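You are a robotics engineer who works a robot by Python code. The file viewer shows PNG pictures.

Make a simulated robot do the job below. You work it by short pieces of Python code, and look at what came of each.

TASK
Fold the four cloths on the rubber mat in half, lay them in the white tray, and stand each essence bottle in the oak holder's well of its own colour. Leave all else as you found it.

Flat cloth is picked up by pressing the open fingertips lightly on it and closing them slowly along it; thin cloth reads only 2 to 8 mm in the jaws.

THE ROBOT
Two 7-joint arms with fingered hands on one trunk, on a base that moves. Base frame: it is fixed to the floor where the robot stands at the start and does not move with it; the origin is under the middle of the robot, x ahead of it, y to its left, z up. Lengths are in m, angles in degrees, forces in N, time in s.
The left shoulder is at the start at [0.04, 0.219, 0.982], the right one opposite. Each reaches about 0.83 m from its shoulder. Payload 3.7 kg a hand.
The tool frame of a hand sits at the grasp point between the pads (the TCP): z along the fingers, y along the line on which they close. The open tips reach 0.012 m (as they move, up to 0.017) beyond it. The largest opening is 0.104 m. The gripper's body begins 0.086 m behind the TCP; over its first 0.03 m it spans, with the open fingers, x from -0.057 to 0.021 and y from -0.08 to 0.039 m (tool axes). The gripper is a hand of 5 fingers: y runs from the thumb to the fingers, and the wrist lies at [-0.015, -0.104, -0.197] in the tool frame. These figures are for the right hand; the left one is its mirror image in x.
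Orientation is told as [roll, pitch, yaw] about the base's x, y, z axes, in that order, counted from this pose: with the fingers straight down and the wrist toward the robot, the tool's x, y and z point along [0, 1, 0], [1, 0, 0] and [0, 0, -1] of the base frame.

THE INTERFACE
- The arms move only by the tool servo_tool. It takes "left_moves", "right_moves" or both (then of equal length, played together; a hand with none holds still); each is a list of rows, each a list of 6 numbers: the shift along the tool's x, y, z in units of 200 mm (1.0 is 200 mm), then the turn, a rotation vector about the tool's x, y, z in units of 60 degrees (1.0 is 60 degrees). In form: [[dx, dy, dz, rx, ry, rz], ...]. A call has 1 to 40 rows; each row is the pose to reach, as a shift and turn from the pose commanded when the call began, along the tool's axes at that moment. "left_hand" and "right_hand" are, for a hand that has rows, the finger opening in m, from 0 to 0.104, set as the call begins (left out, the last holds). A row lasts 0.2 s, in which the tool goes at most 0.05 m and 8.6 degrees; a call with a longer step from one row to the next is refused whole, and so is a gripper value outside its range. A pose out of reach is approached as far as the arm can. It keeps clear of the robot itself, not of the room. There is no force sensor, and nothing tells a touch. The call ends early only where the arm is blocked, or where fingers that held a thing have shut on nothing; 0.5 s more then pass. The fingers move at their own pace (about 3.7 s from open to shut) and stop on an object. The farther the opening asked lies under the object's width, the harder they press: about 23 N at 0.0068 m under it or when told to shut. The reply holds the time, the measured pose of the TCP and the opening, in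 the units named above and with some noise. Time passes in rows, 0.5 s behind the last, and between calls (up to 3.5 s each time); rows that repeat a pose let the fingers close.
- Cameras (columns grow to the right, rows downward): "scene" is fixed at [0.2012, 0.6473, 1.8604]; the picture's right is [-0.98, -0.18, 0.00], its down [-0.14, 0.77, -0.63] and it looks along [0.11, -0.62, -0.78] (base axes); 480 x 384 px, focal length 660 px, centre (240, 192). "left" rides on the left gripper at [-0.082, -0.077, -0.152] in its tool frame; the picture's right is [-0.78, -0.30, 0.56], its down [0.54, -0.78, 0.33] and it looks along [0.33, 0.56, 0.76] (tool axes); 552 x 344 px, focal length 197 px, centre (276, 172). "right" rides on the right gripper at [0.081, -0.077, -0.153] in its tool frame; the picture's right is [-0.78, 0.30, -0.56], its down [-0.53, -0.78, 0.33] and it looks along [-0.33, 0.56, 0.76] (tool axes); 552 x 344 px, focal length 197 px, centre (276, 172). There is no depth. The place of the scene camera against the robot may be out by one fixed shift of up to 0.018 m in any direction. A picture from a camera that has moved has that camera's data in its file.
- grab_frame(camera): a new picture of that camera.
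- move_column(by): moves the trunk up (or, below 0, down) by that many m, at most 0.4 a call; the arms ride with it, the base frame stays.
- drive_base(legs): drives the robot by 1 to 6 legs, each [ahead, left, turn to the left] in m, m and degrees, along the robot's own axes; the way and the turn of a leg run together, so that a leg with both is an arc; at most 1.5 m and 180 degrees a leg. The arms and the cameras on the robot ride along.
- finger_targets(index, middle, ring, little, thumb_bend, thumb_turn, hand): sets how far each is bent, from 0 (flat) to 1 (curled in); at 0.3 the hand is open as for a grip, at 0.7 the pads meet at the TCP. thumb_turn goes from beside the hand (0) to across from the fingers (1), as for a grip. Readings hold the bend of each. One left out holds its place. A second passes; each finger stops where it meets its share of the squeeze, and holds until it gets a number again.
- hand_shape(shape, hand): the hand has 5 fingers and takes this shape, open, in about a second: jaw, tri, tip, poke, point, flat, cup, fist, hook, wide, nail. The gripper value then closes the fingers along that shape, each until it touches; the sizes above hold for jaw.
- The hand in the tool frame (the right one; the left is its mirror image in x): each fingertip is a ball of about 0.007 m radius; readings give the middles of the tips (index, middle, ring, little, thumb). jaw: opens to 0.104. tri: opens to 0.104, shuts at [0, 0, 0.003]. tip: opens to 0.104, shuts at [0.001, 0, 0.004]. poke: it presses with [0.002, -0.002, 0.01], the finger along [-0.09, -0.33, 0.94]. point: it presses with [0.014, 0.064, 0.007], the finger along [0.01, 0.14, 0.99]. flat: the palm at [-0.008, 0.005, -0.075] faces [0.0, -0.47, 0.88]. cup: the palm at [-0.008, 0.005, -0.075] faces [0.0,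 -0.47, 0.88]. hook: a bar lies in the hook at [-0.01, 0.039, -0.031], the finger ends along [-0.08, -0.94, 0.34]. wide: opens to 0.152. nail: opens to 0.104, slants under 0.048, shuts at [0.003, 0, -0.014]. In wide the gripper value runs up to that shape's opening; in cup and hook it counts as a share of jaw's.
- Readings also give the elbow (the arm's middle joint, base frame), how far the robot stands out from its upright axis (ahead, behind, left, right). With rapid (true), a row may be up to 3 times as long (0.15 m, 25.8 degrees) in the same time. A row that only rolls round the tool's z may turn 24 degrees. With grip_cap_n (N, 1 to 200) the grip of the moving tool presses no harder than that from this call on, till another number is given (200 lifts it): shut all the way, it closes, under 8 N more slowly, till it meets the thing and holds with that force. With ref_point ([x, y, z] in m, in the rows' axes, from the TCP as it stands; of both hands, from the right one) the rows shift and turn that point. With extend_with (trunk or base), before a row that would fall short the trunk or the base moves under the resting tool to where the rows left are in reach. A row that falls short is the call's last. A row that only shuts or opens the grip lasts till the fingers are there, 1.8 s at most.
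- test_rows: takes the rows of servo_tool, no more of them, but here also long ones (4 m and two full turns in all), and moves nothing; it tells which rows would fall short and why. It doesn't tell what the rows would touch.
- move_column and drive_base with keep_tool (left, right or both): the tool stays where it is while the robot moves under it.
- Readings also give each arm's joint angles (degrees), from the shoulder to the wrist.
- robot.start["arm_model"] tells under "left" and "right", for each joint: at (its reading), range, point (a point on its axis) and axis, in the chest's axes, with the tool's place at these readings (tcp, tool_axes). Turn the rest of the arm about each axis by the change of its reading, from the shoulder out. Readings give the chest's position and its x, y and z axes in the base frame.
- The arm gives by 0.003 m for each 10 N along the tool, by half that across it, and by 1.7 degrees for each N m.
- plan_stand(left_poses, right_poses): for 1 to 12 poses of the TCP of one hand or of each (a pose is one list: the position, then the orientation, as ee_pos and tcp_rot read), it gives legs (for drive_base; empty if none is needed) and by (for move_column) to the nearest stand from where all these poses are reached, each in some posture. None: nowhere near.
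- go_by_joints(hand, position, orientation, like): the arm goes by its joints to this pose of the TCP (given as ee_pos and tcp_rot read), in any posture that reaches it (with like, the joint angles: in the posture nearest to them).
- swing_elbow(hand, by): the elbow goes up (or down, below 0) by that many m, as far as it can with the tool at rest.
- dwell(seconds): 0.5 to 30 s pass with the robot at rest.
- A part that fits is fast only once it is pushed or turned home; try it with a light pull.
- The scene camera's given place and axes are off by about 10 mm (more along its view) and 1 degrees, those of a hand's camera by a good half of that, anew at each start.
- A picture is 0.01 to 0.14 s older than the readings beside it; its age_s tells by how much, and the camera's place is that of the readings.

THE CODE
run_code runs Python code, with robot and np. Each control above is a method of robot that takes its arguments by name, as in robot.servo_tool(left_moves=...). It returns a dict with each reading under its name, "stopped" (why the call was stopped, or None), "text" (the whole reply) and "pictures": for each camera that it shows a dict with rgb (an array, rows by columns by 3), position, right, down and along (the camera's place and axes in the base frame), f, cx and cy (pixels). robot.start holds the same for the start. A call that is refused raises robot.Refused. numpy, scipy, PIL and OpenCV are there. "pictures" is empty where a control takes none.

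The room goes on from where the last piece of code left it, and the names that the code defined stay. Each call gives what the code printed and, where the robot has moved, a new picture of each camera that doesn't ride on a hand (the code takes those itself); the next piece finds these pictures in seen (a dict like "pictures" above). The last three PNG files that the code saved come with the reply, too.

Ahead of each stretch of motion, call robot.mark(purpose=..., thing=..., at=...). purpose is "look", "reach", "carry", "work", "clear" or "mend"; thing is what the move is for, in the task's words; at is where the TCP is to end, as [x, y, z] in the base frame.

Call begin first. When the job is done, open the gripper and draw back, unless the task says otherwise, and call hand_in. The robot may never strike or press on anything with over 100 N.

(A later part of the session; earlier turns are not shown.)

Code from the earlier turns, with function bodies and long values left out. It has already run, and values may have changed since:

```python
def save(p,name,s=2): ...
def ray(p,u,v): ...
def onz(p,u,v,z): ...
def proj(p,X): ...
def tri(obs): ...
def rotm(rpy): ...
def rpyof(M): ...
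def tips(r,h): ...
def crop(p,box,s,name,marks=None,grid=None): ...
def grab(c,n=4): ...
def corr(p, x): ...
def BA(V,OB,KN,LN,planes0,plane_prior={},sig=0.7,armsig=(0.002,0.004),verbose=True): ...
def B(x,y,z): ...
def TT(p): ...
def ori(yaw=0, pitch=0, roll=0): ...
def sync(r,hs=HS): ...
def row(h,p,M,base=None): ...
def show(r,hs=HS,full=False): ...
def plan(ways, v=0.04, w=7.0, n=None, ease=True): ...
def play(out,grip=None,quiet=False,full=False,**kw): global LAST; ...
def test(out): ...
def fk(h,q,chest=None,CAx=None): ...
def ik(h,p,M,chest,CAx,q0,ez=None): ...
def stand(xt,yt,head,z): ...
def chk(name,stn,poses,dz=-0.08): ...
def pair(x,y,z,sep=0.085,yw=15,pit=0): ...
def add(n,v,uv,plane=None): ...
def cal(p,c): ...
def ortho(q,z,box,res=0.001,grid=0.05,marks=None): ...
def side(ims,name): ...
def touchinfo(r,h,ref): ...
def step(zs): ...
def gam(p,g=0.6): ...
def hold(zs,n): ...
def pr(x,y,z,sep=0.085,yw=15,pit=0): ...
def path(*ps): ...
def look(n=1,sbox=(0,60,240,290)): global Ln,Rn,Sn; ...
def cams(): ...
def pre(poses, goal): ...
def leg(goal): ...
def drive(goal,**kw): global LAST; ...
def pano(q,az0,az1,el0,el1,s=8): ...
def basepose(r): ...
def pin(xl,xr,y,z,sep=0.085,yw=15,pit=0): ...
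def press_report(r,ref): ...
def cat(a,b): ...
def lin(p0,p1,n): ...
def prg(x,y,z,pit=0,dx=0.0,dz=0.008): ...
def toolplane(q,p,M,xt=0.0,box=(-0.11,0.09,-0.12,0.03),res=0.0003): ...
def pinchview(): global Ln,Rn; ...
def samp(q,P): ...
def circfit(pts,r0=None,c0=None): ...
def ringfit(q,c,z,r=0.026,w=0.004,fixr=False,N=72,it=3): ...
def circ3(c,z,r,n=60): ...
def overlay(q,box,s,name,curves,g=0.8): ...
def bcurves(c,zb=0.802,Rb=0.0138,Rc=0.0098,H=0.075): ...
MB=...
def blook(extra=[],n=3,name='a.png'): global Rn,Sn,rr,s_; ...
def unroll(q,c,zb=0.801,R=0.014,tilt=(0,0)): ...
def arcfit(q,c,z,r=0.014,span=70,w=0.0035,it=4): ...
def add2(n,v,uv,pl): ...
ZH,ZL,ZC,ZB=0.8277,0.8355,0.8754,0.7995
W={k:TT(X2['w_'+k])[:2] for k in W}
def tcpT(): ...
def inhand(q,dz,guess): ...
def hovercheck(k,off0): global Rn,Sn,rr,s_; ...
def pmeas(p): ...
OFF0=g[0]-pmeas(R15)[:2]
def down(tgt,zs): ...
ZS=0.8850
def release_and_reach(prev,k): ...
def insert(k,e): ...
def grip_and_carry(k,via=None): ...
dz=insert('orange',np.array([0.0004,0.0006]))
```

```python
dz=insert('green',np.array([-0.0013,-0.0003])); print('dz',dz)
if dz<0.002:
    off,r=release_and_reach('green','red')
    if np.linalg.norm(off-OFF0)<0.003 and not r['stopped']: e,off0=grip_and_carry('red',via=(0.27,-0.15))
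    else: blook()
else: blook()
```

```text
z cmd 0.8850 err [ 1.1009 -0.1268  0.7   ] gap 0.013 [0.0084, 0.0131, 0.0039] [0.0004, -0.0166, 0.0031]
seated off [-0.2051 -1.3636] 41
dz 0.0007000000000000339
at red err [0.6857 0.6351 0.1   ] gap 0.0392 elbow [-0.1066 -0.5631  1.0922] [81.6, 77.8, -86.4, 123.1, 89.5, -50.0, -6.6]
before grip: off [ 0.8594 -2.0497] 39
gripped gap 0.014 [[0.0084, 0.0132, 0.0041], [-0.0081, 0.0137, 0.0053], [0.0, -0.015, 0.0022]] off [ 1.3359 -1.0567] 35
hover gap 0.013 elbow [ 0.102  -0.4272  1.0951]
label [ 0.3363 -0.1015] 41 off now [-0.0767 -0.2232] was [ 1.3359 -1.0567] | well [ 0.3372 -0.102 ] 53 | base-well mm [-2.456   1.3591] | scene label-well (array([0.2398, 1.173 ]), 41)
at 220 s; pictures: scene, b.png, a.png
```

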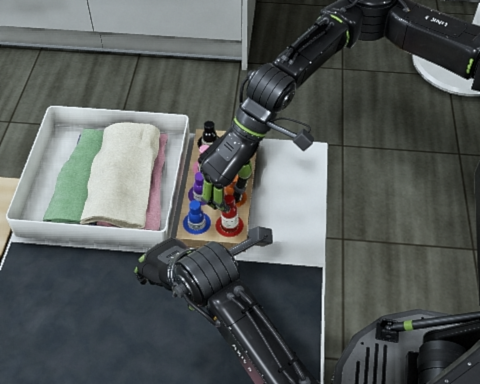

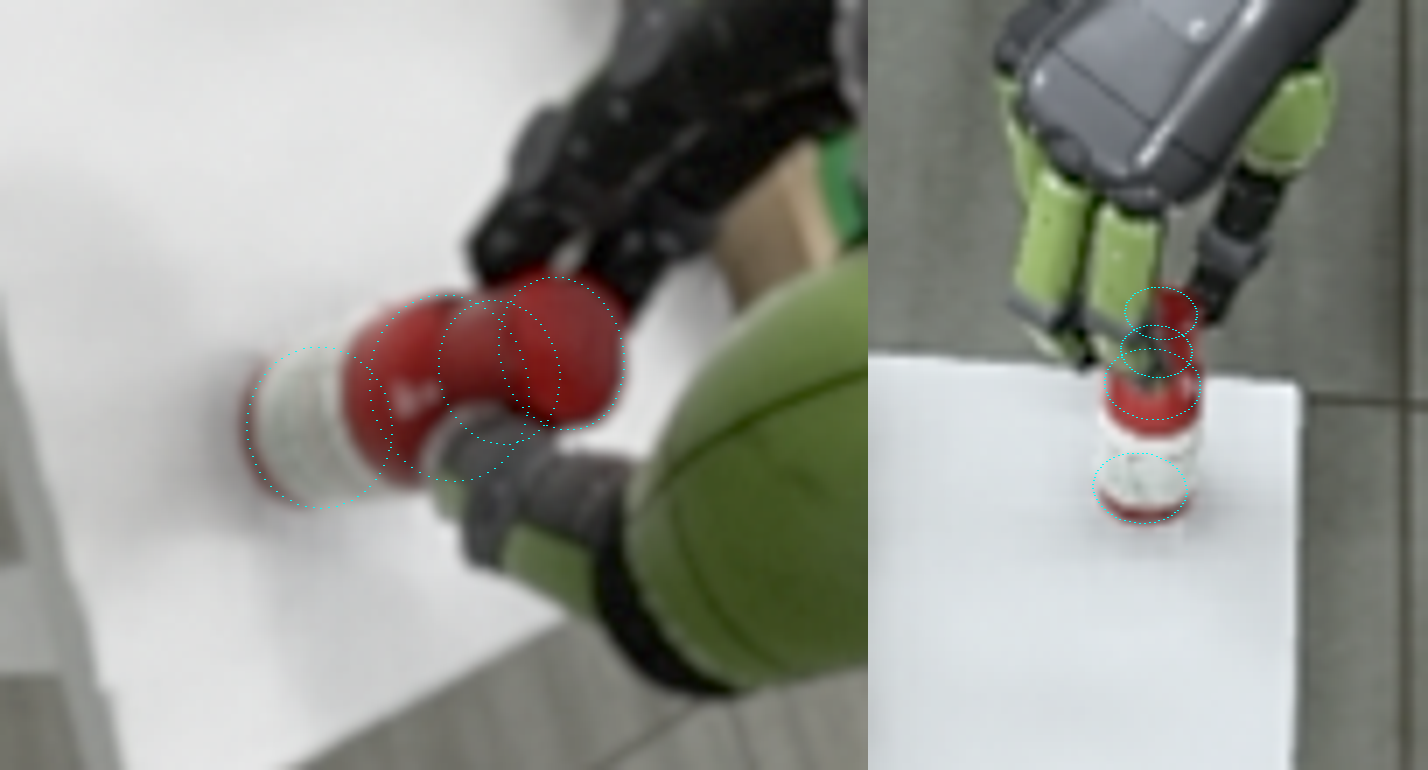

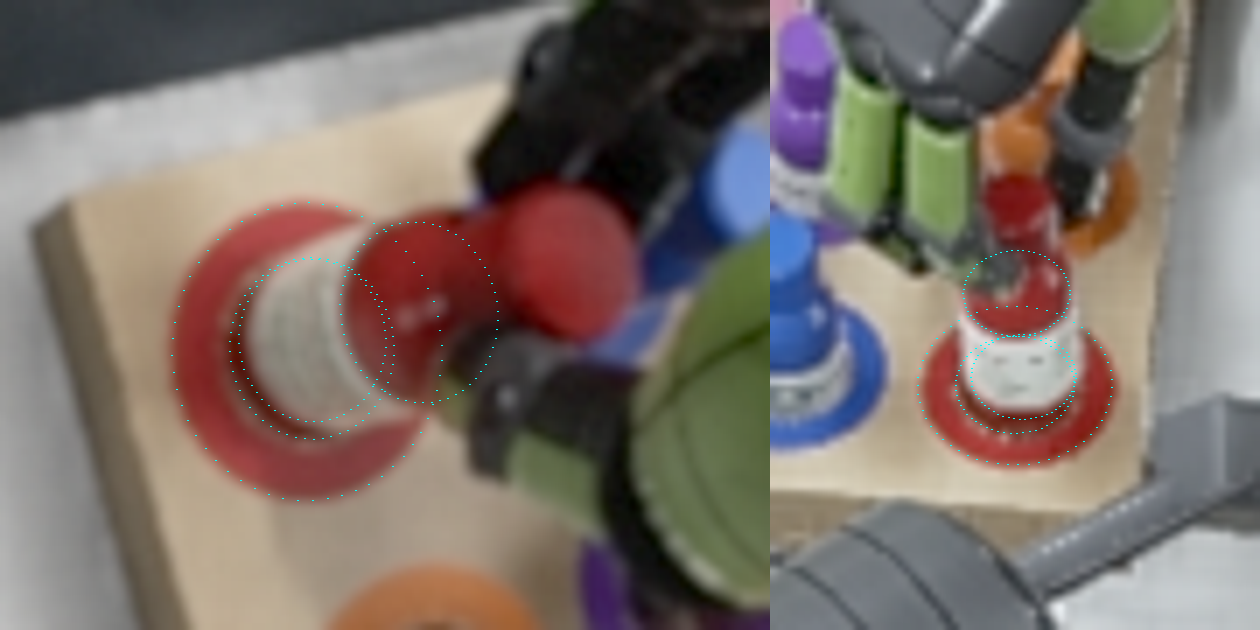

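```python
dz=insert('red',np.array([-0.0013,0.0008])); print('dz',dz)
if dz<0.002:
    p0=tcpT()
    end=B(0.20,-0.22,1.0)
    robot.mark(purpose='clear',thing='red essence bottle',at=list(end))
    r=play({'right':[(B(*p0[:2],ZS+0.0005),MB)]*2},{'right':0.04},quiet=True)
    o=plan({'right':[(B(*p0[:2],0.908),MB),(B(p0[0]-0.01,p0[1]-0.005,0.94),MB),(B(0.28,-0.145,0.985),MB),(end,MB)]},v=0.03)
    r=play(o,quiet=True); print(r['stopped'],TT(np.array(r['right_ee_pos'])),r['right_finger_gap'])
Sn=grab('scene',4); s_=cal(Sn,'scene')
from PIL import Image
Image.fromarray(np.clip(Sn['rgb'],0,255).astype(np.uint8)).crop((0,90,340,270)).resize((1530,810),Image.LANCZOS).save('a.png')
Rn=grab('right',4); Ln=grab('left',4)
Image.fromarray(np.clip(Rn['rgb'],0,255).astype(np.uint8)).resize((1380,860),Image.LANCZOS).save('b.png')
Image.fromarray(np.clip(Ln['rgb'],0,255).astype(np.uint8)).resize((1380,860),Image.LANCZOS).save('c.png')
```

```text
z cmd 0.8850 err [2.4243 0.0218 1.6   ] gap 0.0115 [0.0084, 0.0132, 0.0041] [0.0017, -0.0156, 0.0037]
seated off [-2.2833  0.2804] 23
dz 0.0016000000000000458
None [ 0.2015 -0.2188  0.9996] 0.0403
at 226 s; pictures: scene, a.png, b.png, c.png
```

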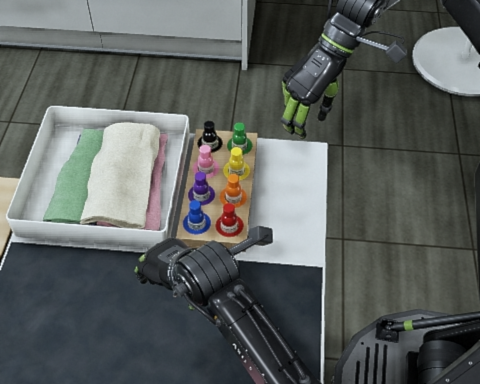

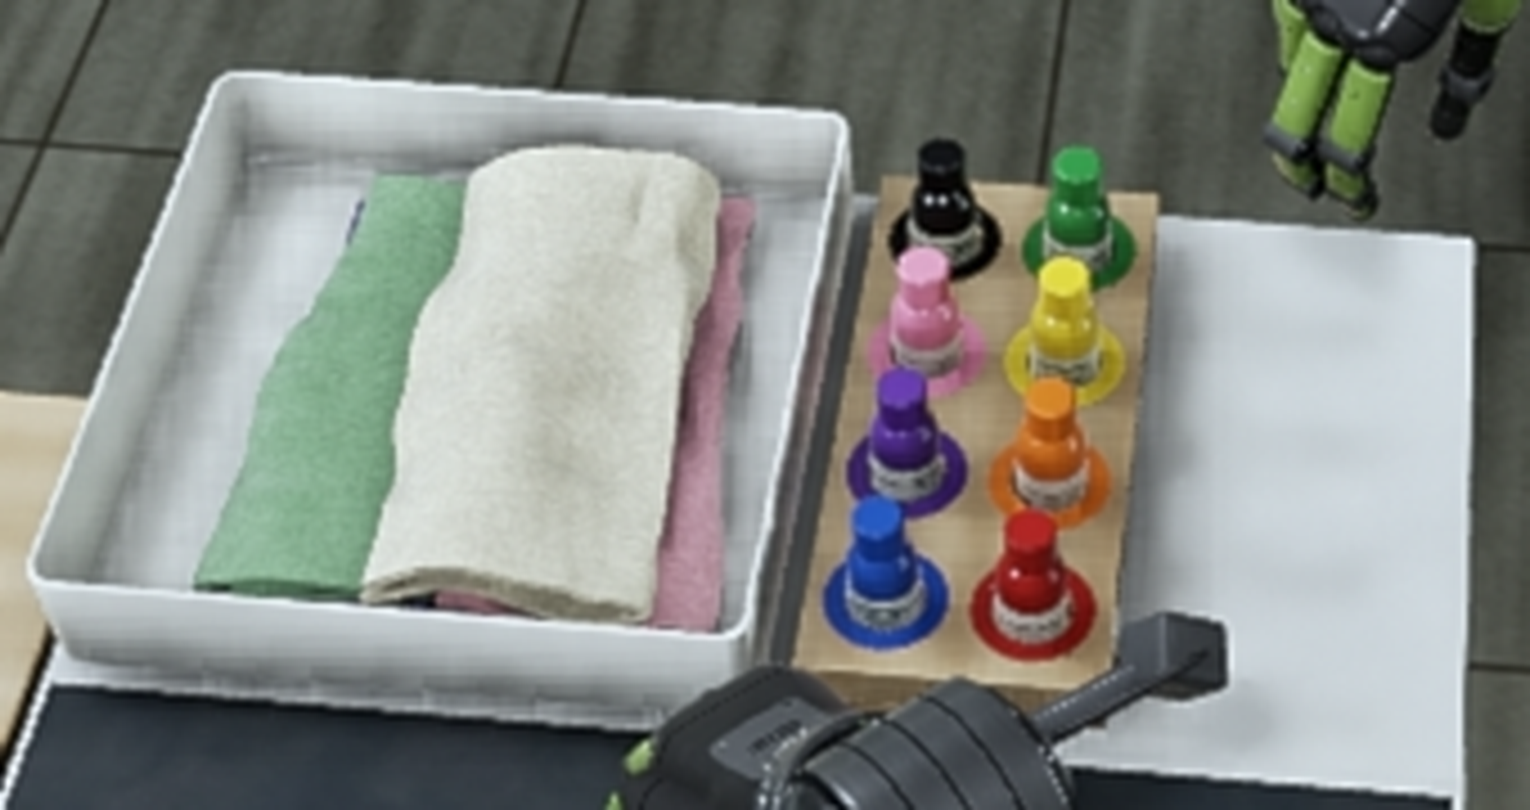

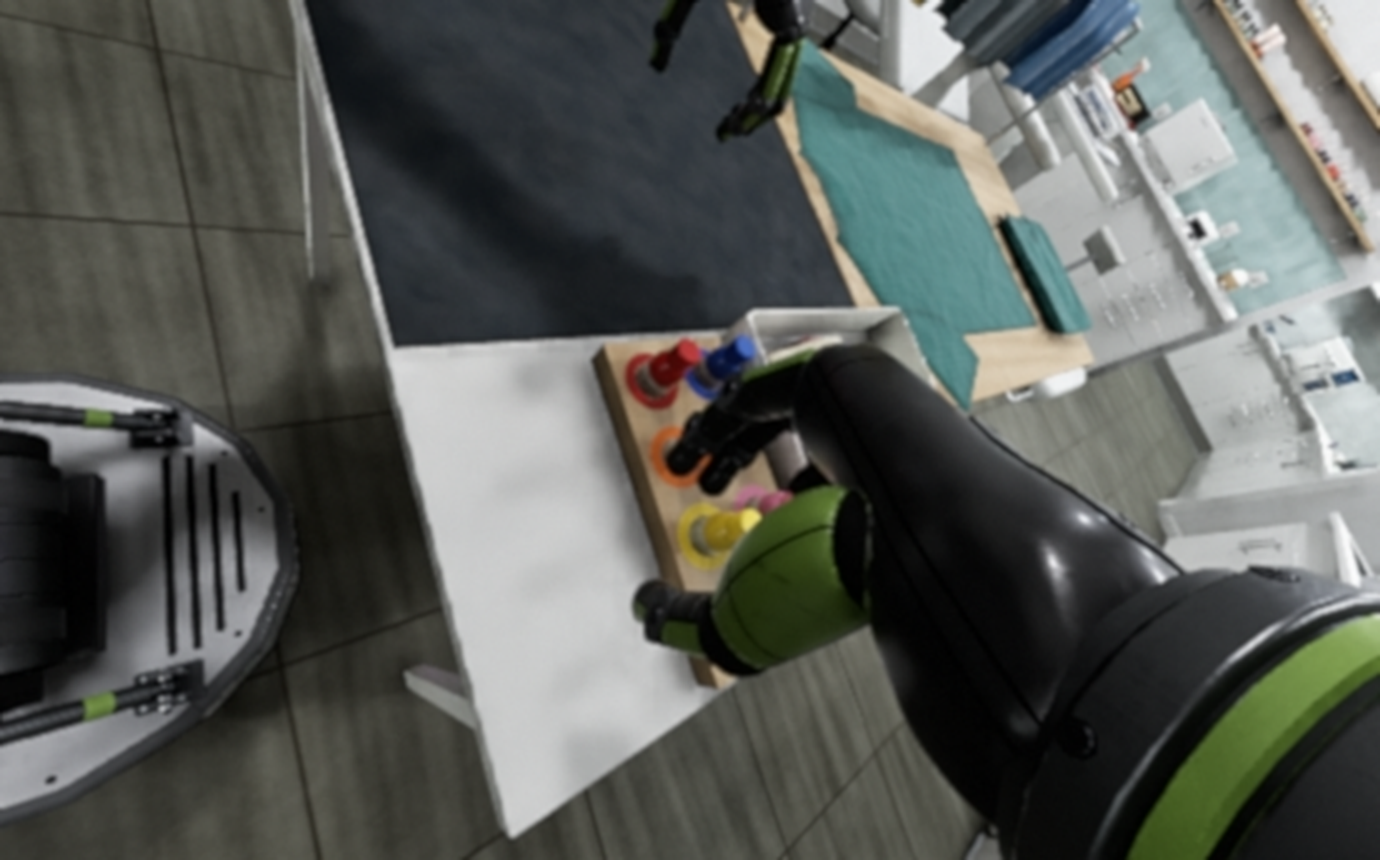

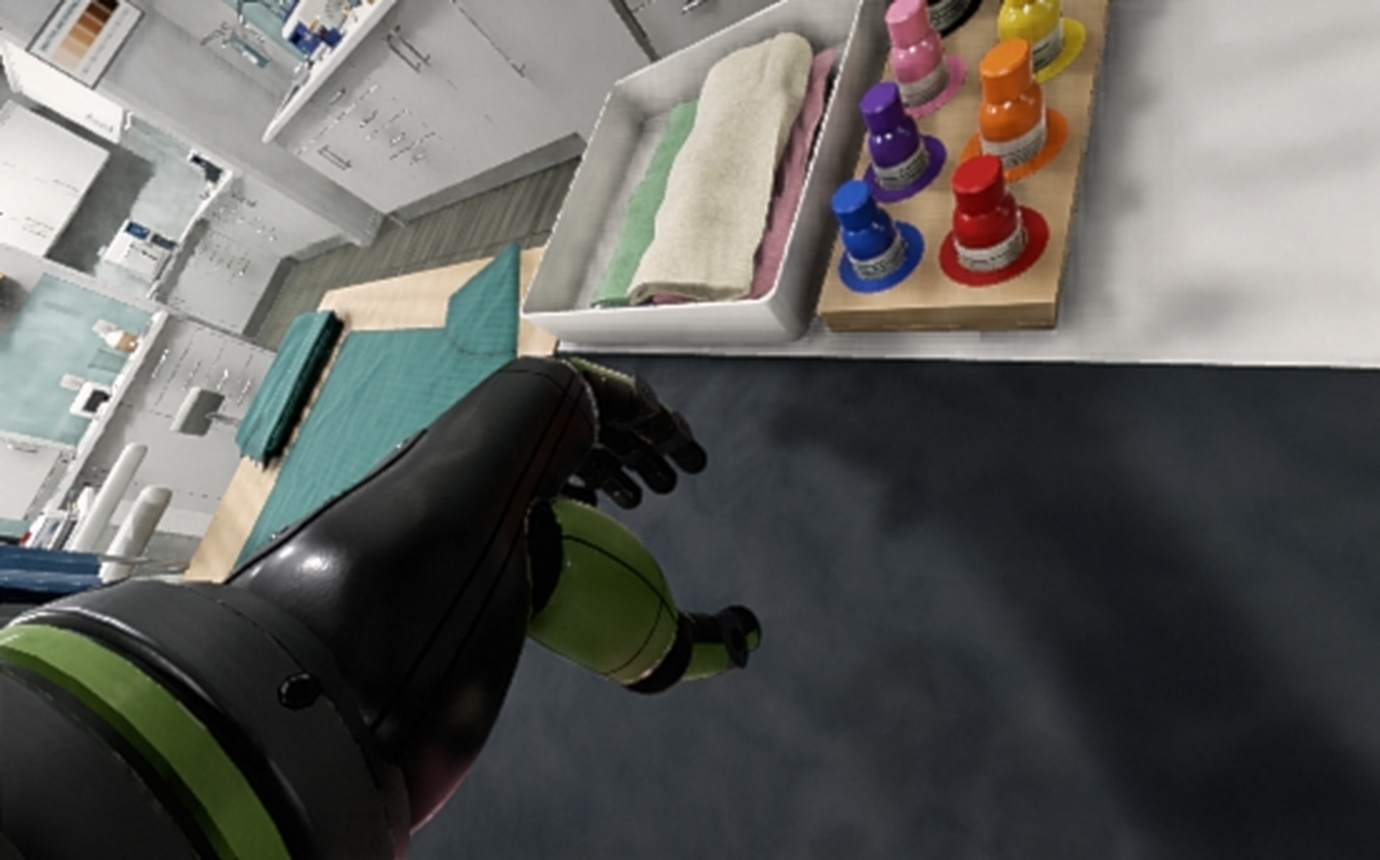

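```python
Sn=grab('scene',6); s_=cal(Sn,'scene')
cv=[circ3(W[k],0.8077+0.076,0.0103) for k in W]+[circ3(W[k],ZH,0.0262) for k in W]
a=overlay(s_,(170,110,270,250),7,None,cv,0.9)
l_=cal(grab('left',4),'left')
b=overlay(l_,(315,0,445,130),7,None,cv,0.9)
side([a,b],'a.png')
st=robot.start['pictures']['scene']['rgb']
A=np.concatenate([np.clip(st,0,255).astype(np.uint8),np.clip(Sn['rgb'],0,255).astype(np.uint8)],1)
Image.fromarray(A).resize((1680,672),Image.LANCZOS).save('b.png')
```

```text
at 226 s; pictures: a.png, b.png
```

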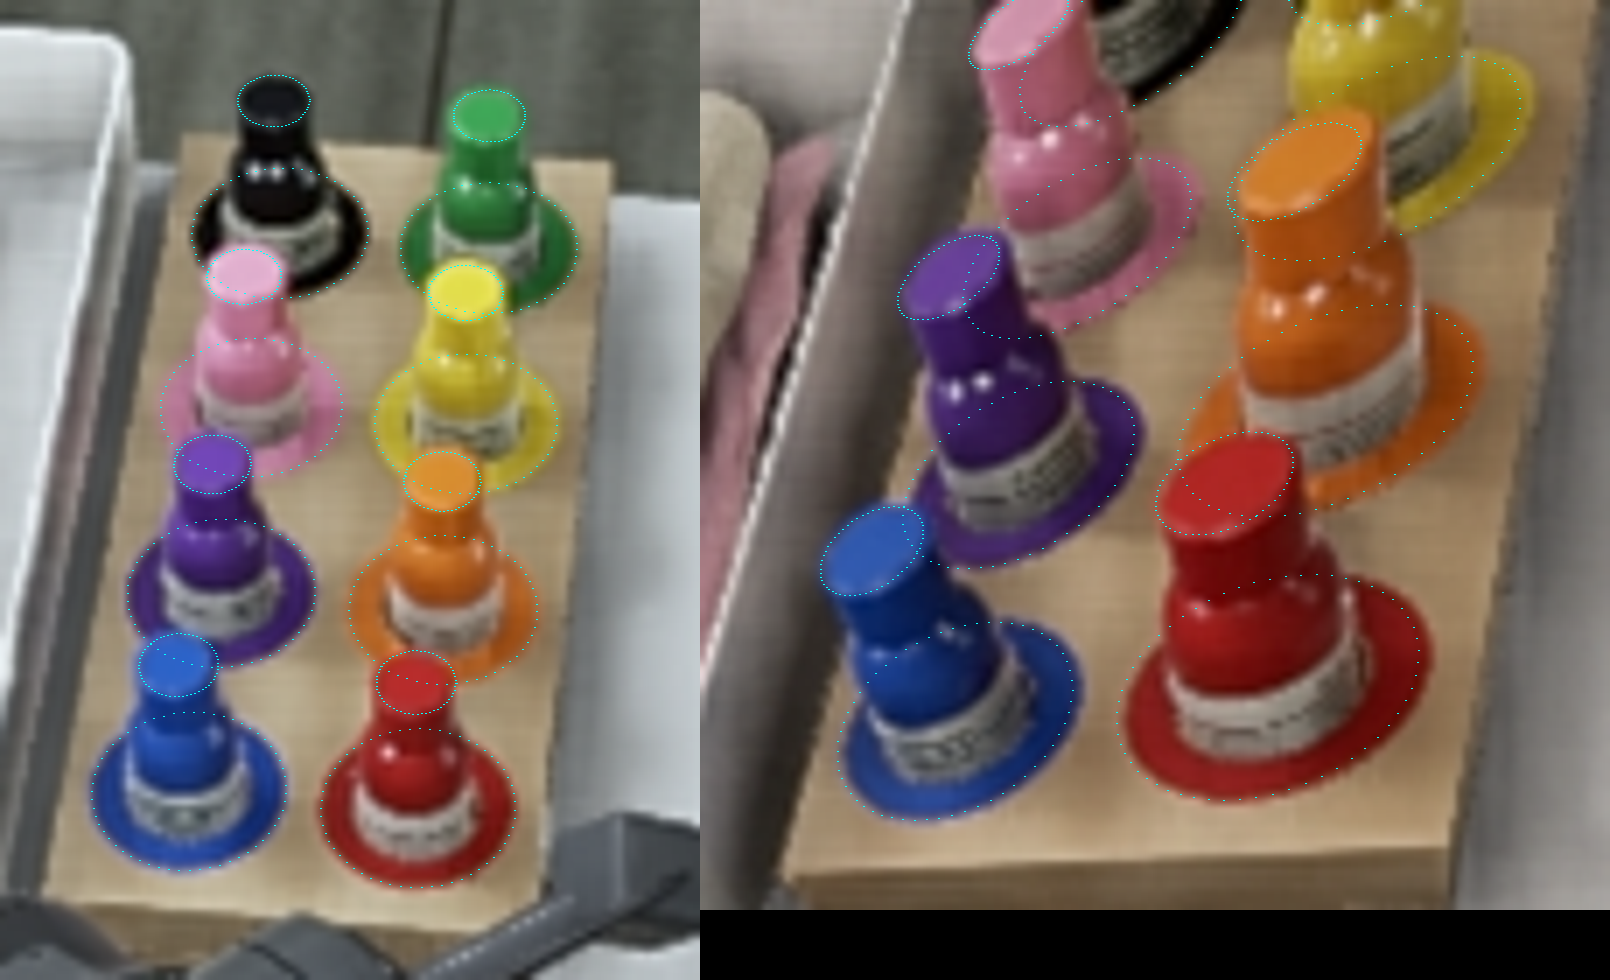

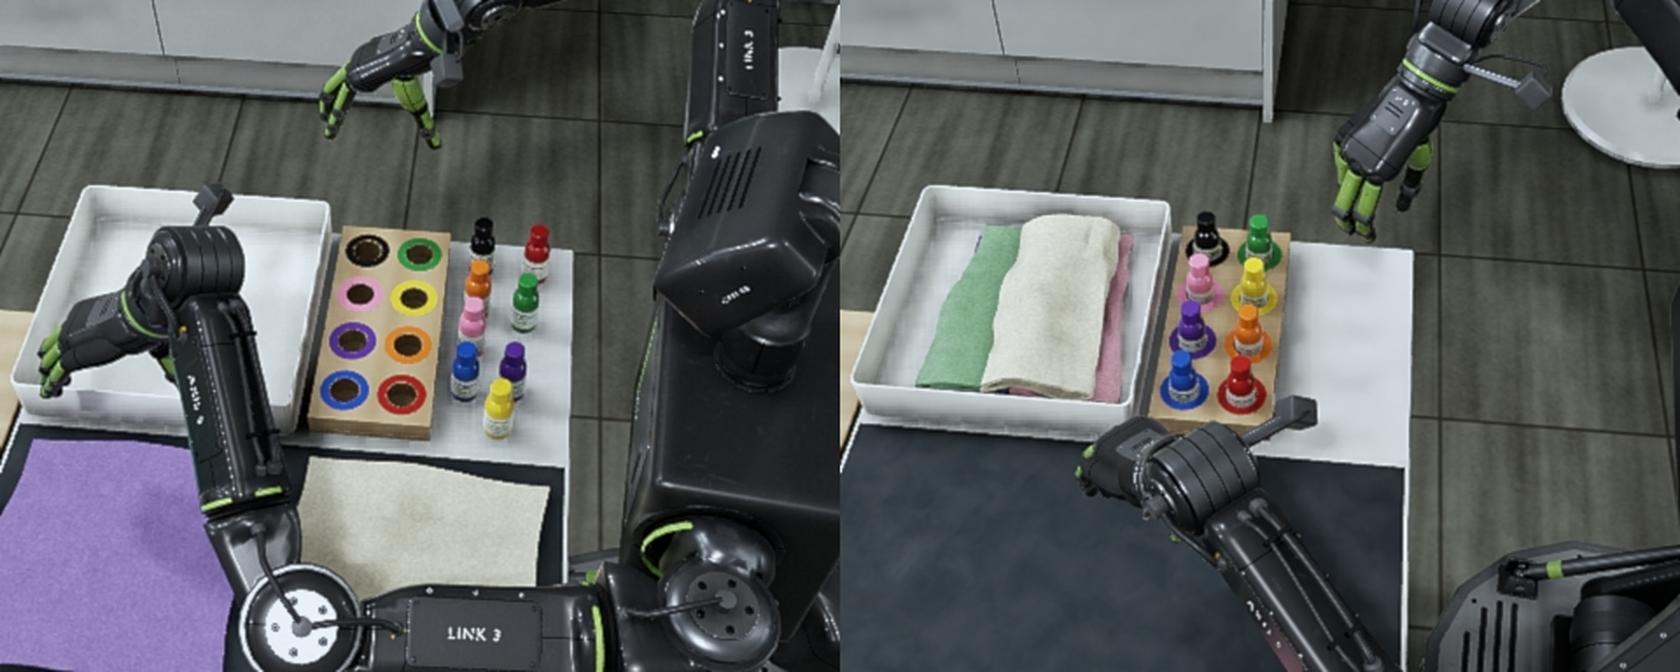

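```python
a=ortho(s_,0.83,(0.43,0.77,-0.38,-0.03),res=0.0005,grid=0.05)
b=overlay(l_,(200,0,350,140),5,None,[],0.9)
side([a,b],'a.png')
overlay(s_,(35,110,180,240),8,None,[],0.9).save('b.png')
```

```text
at 226 s; pictures: a.png, b.png
```

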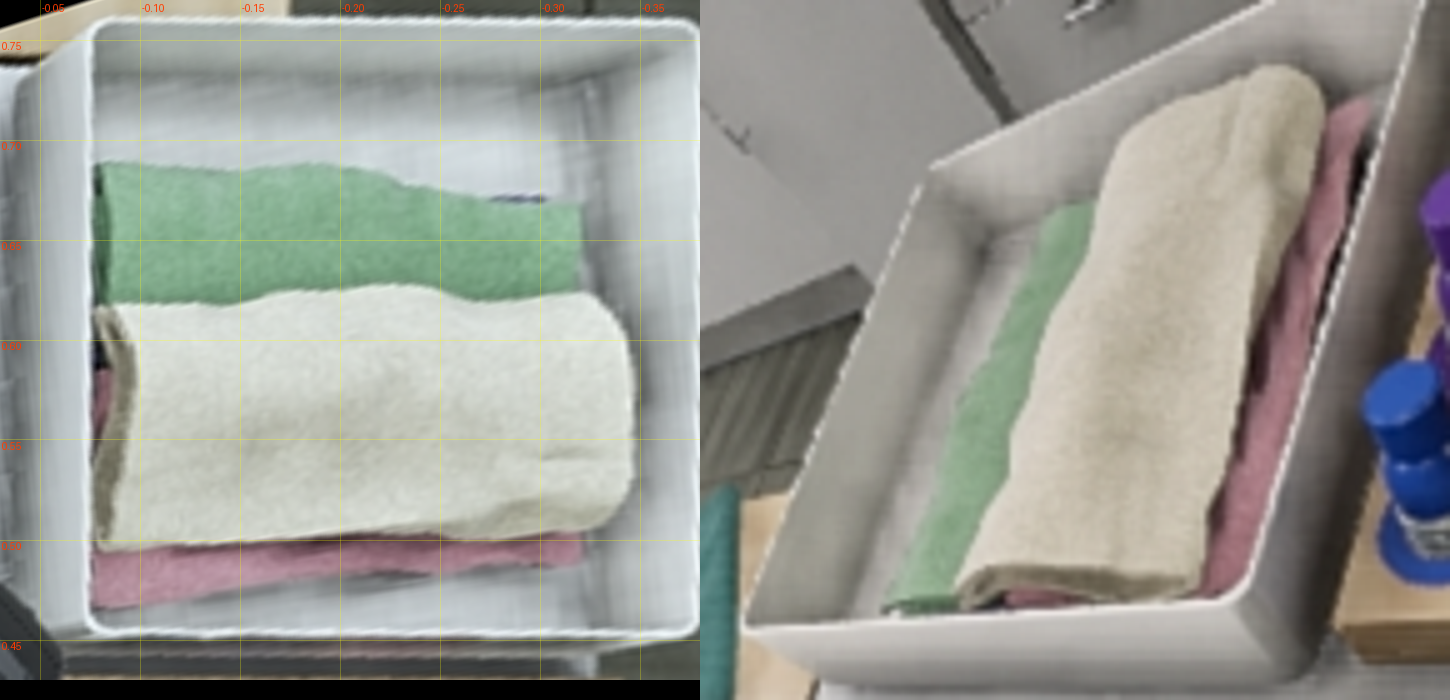

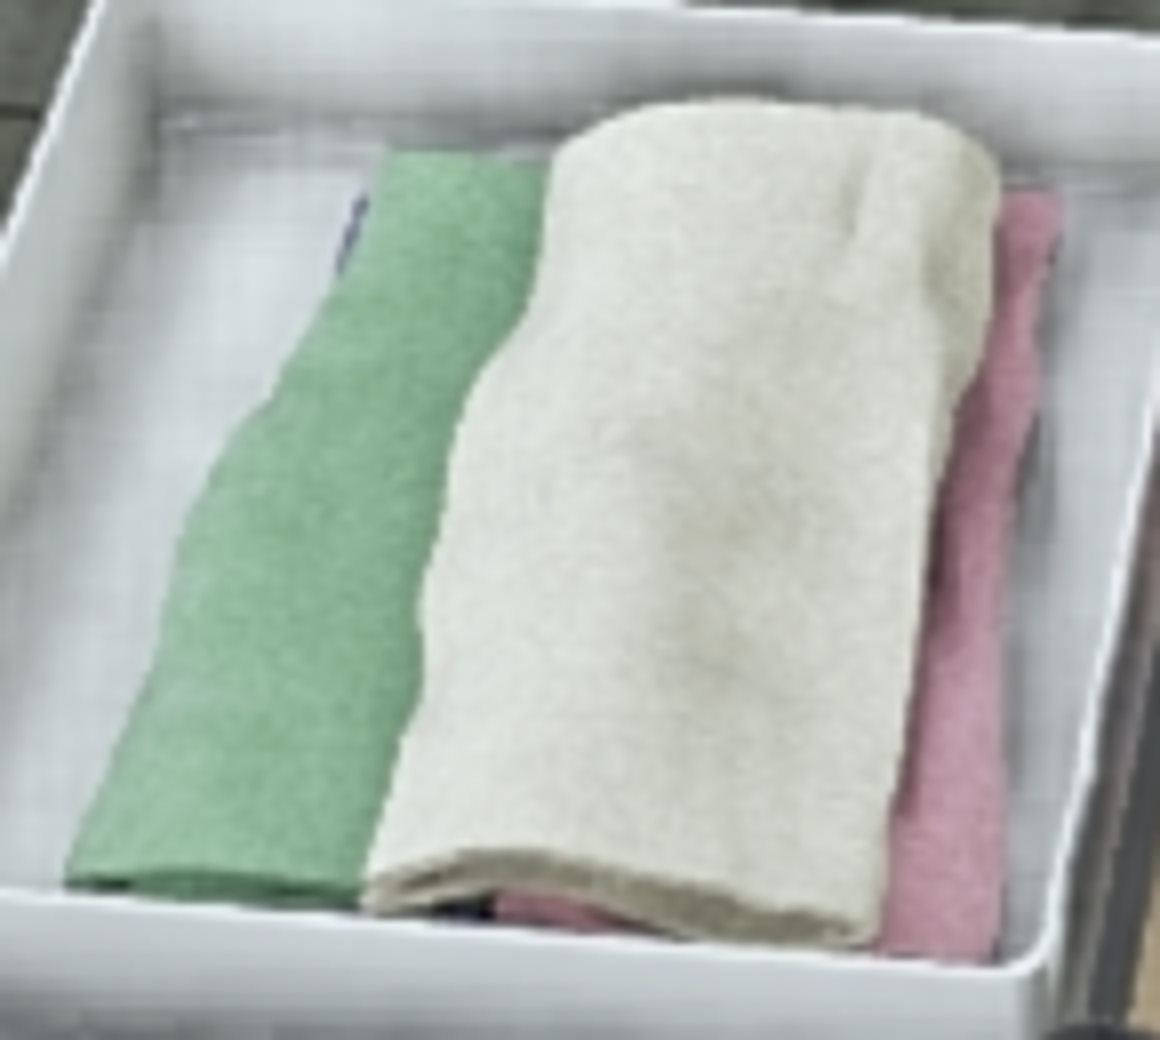

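Request:
hand_in()

```text
Handed in.
```

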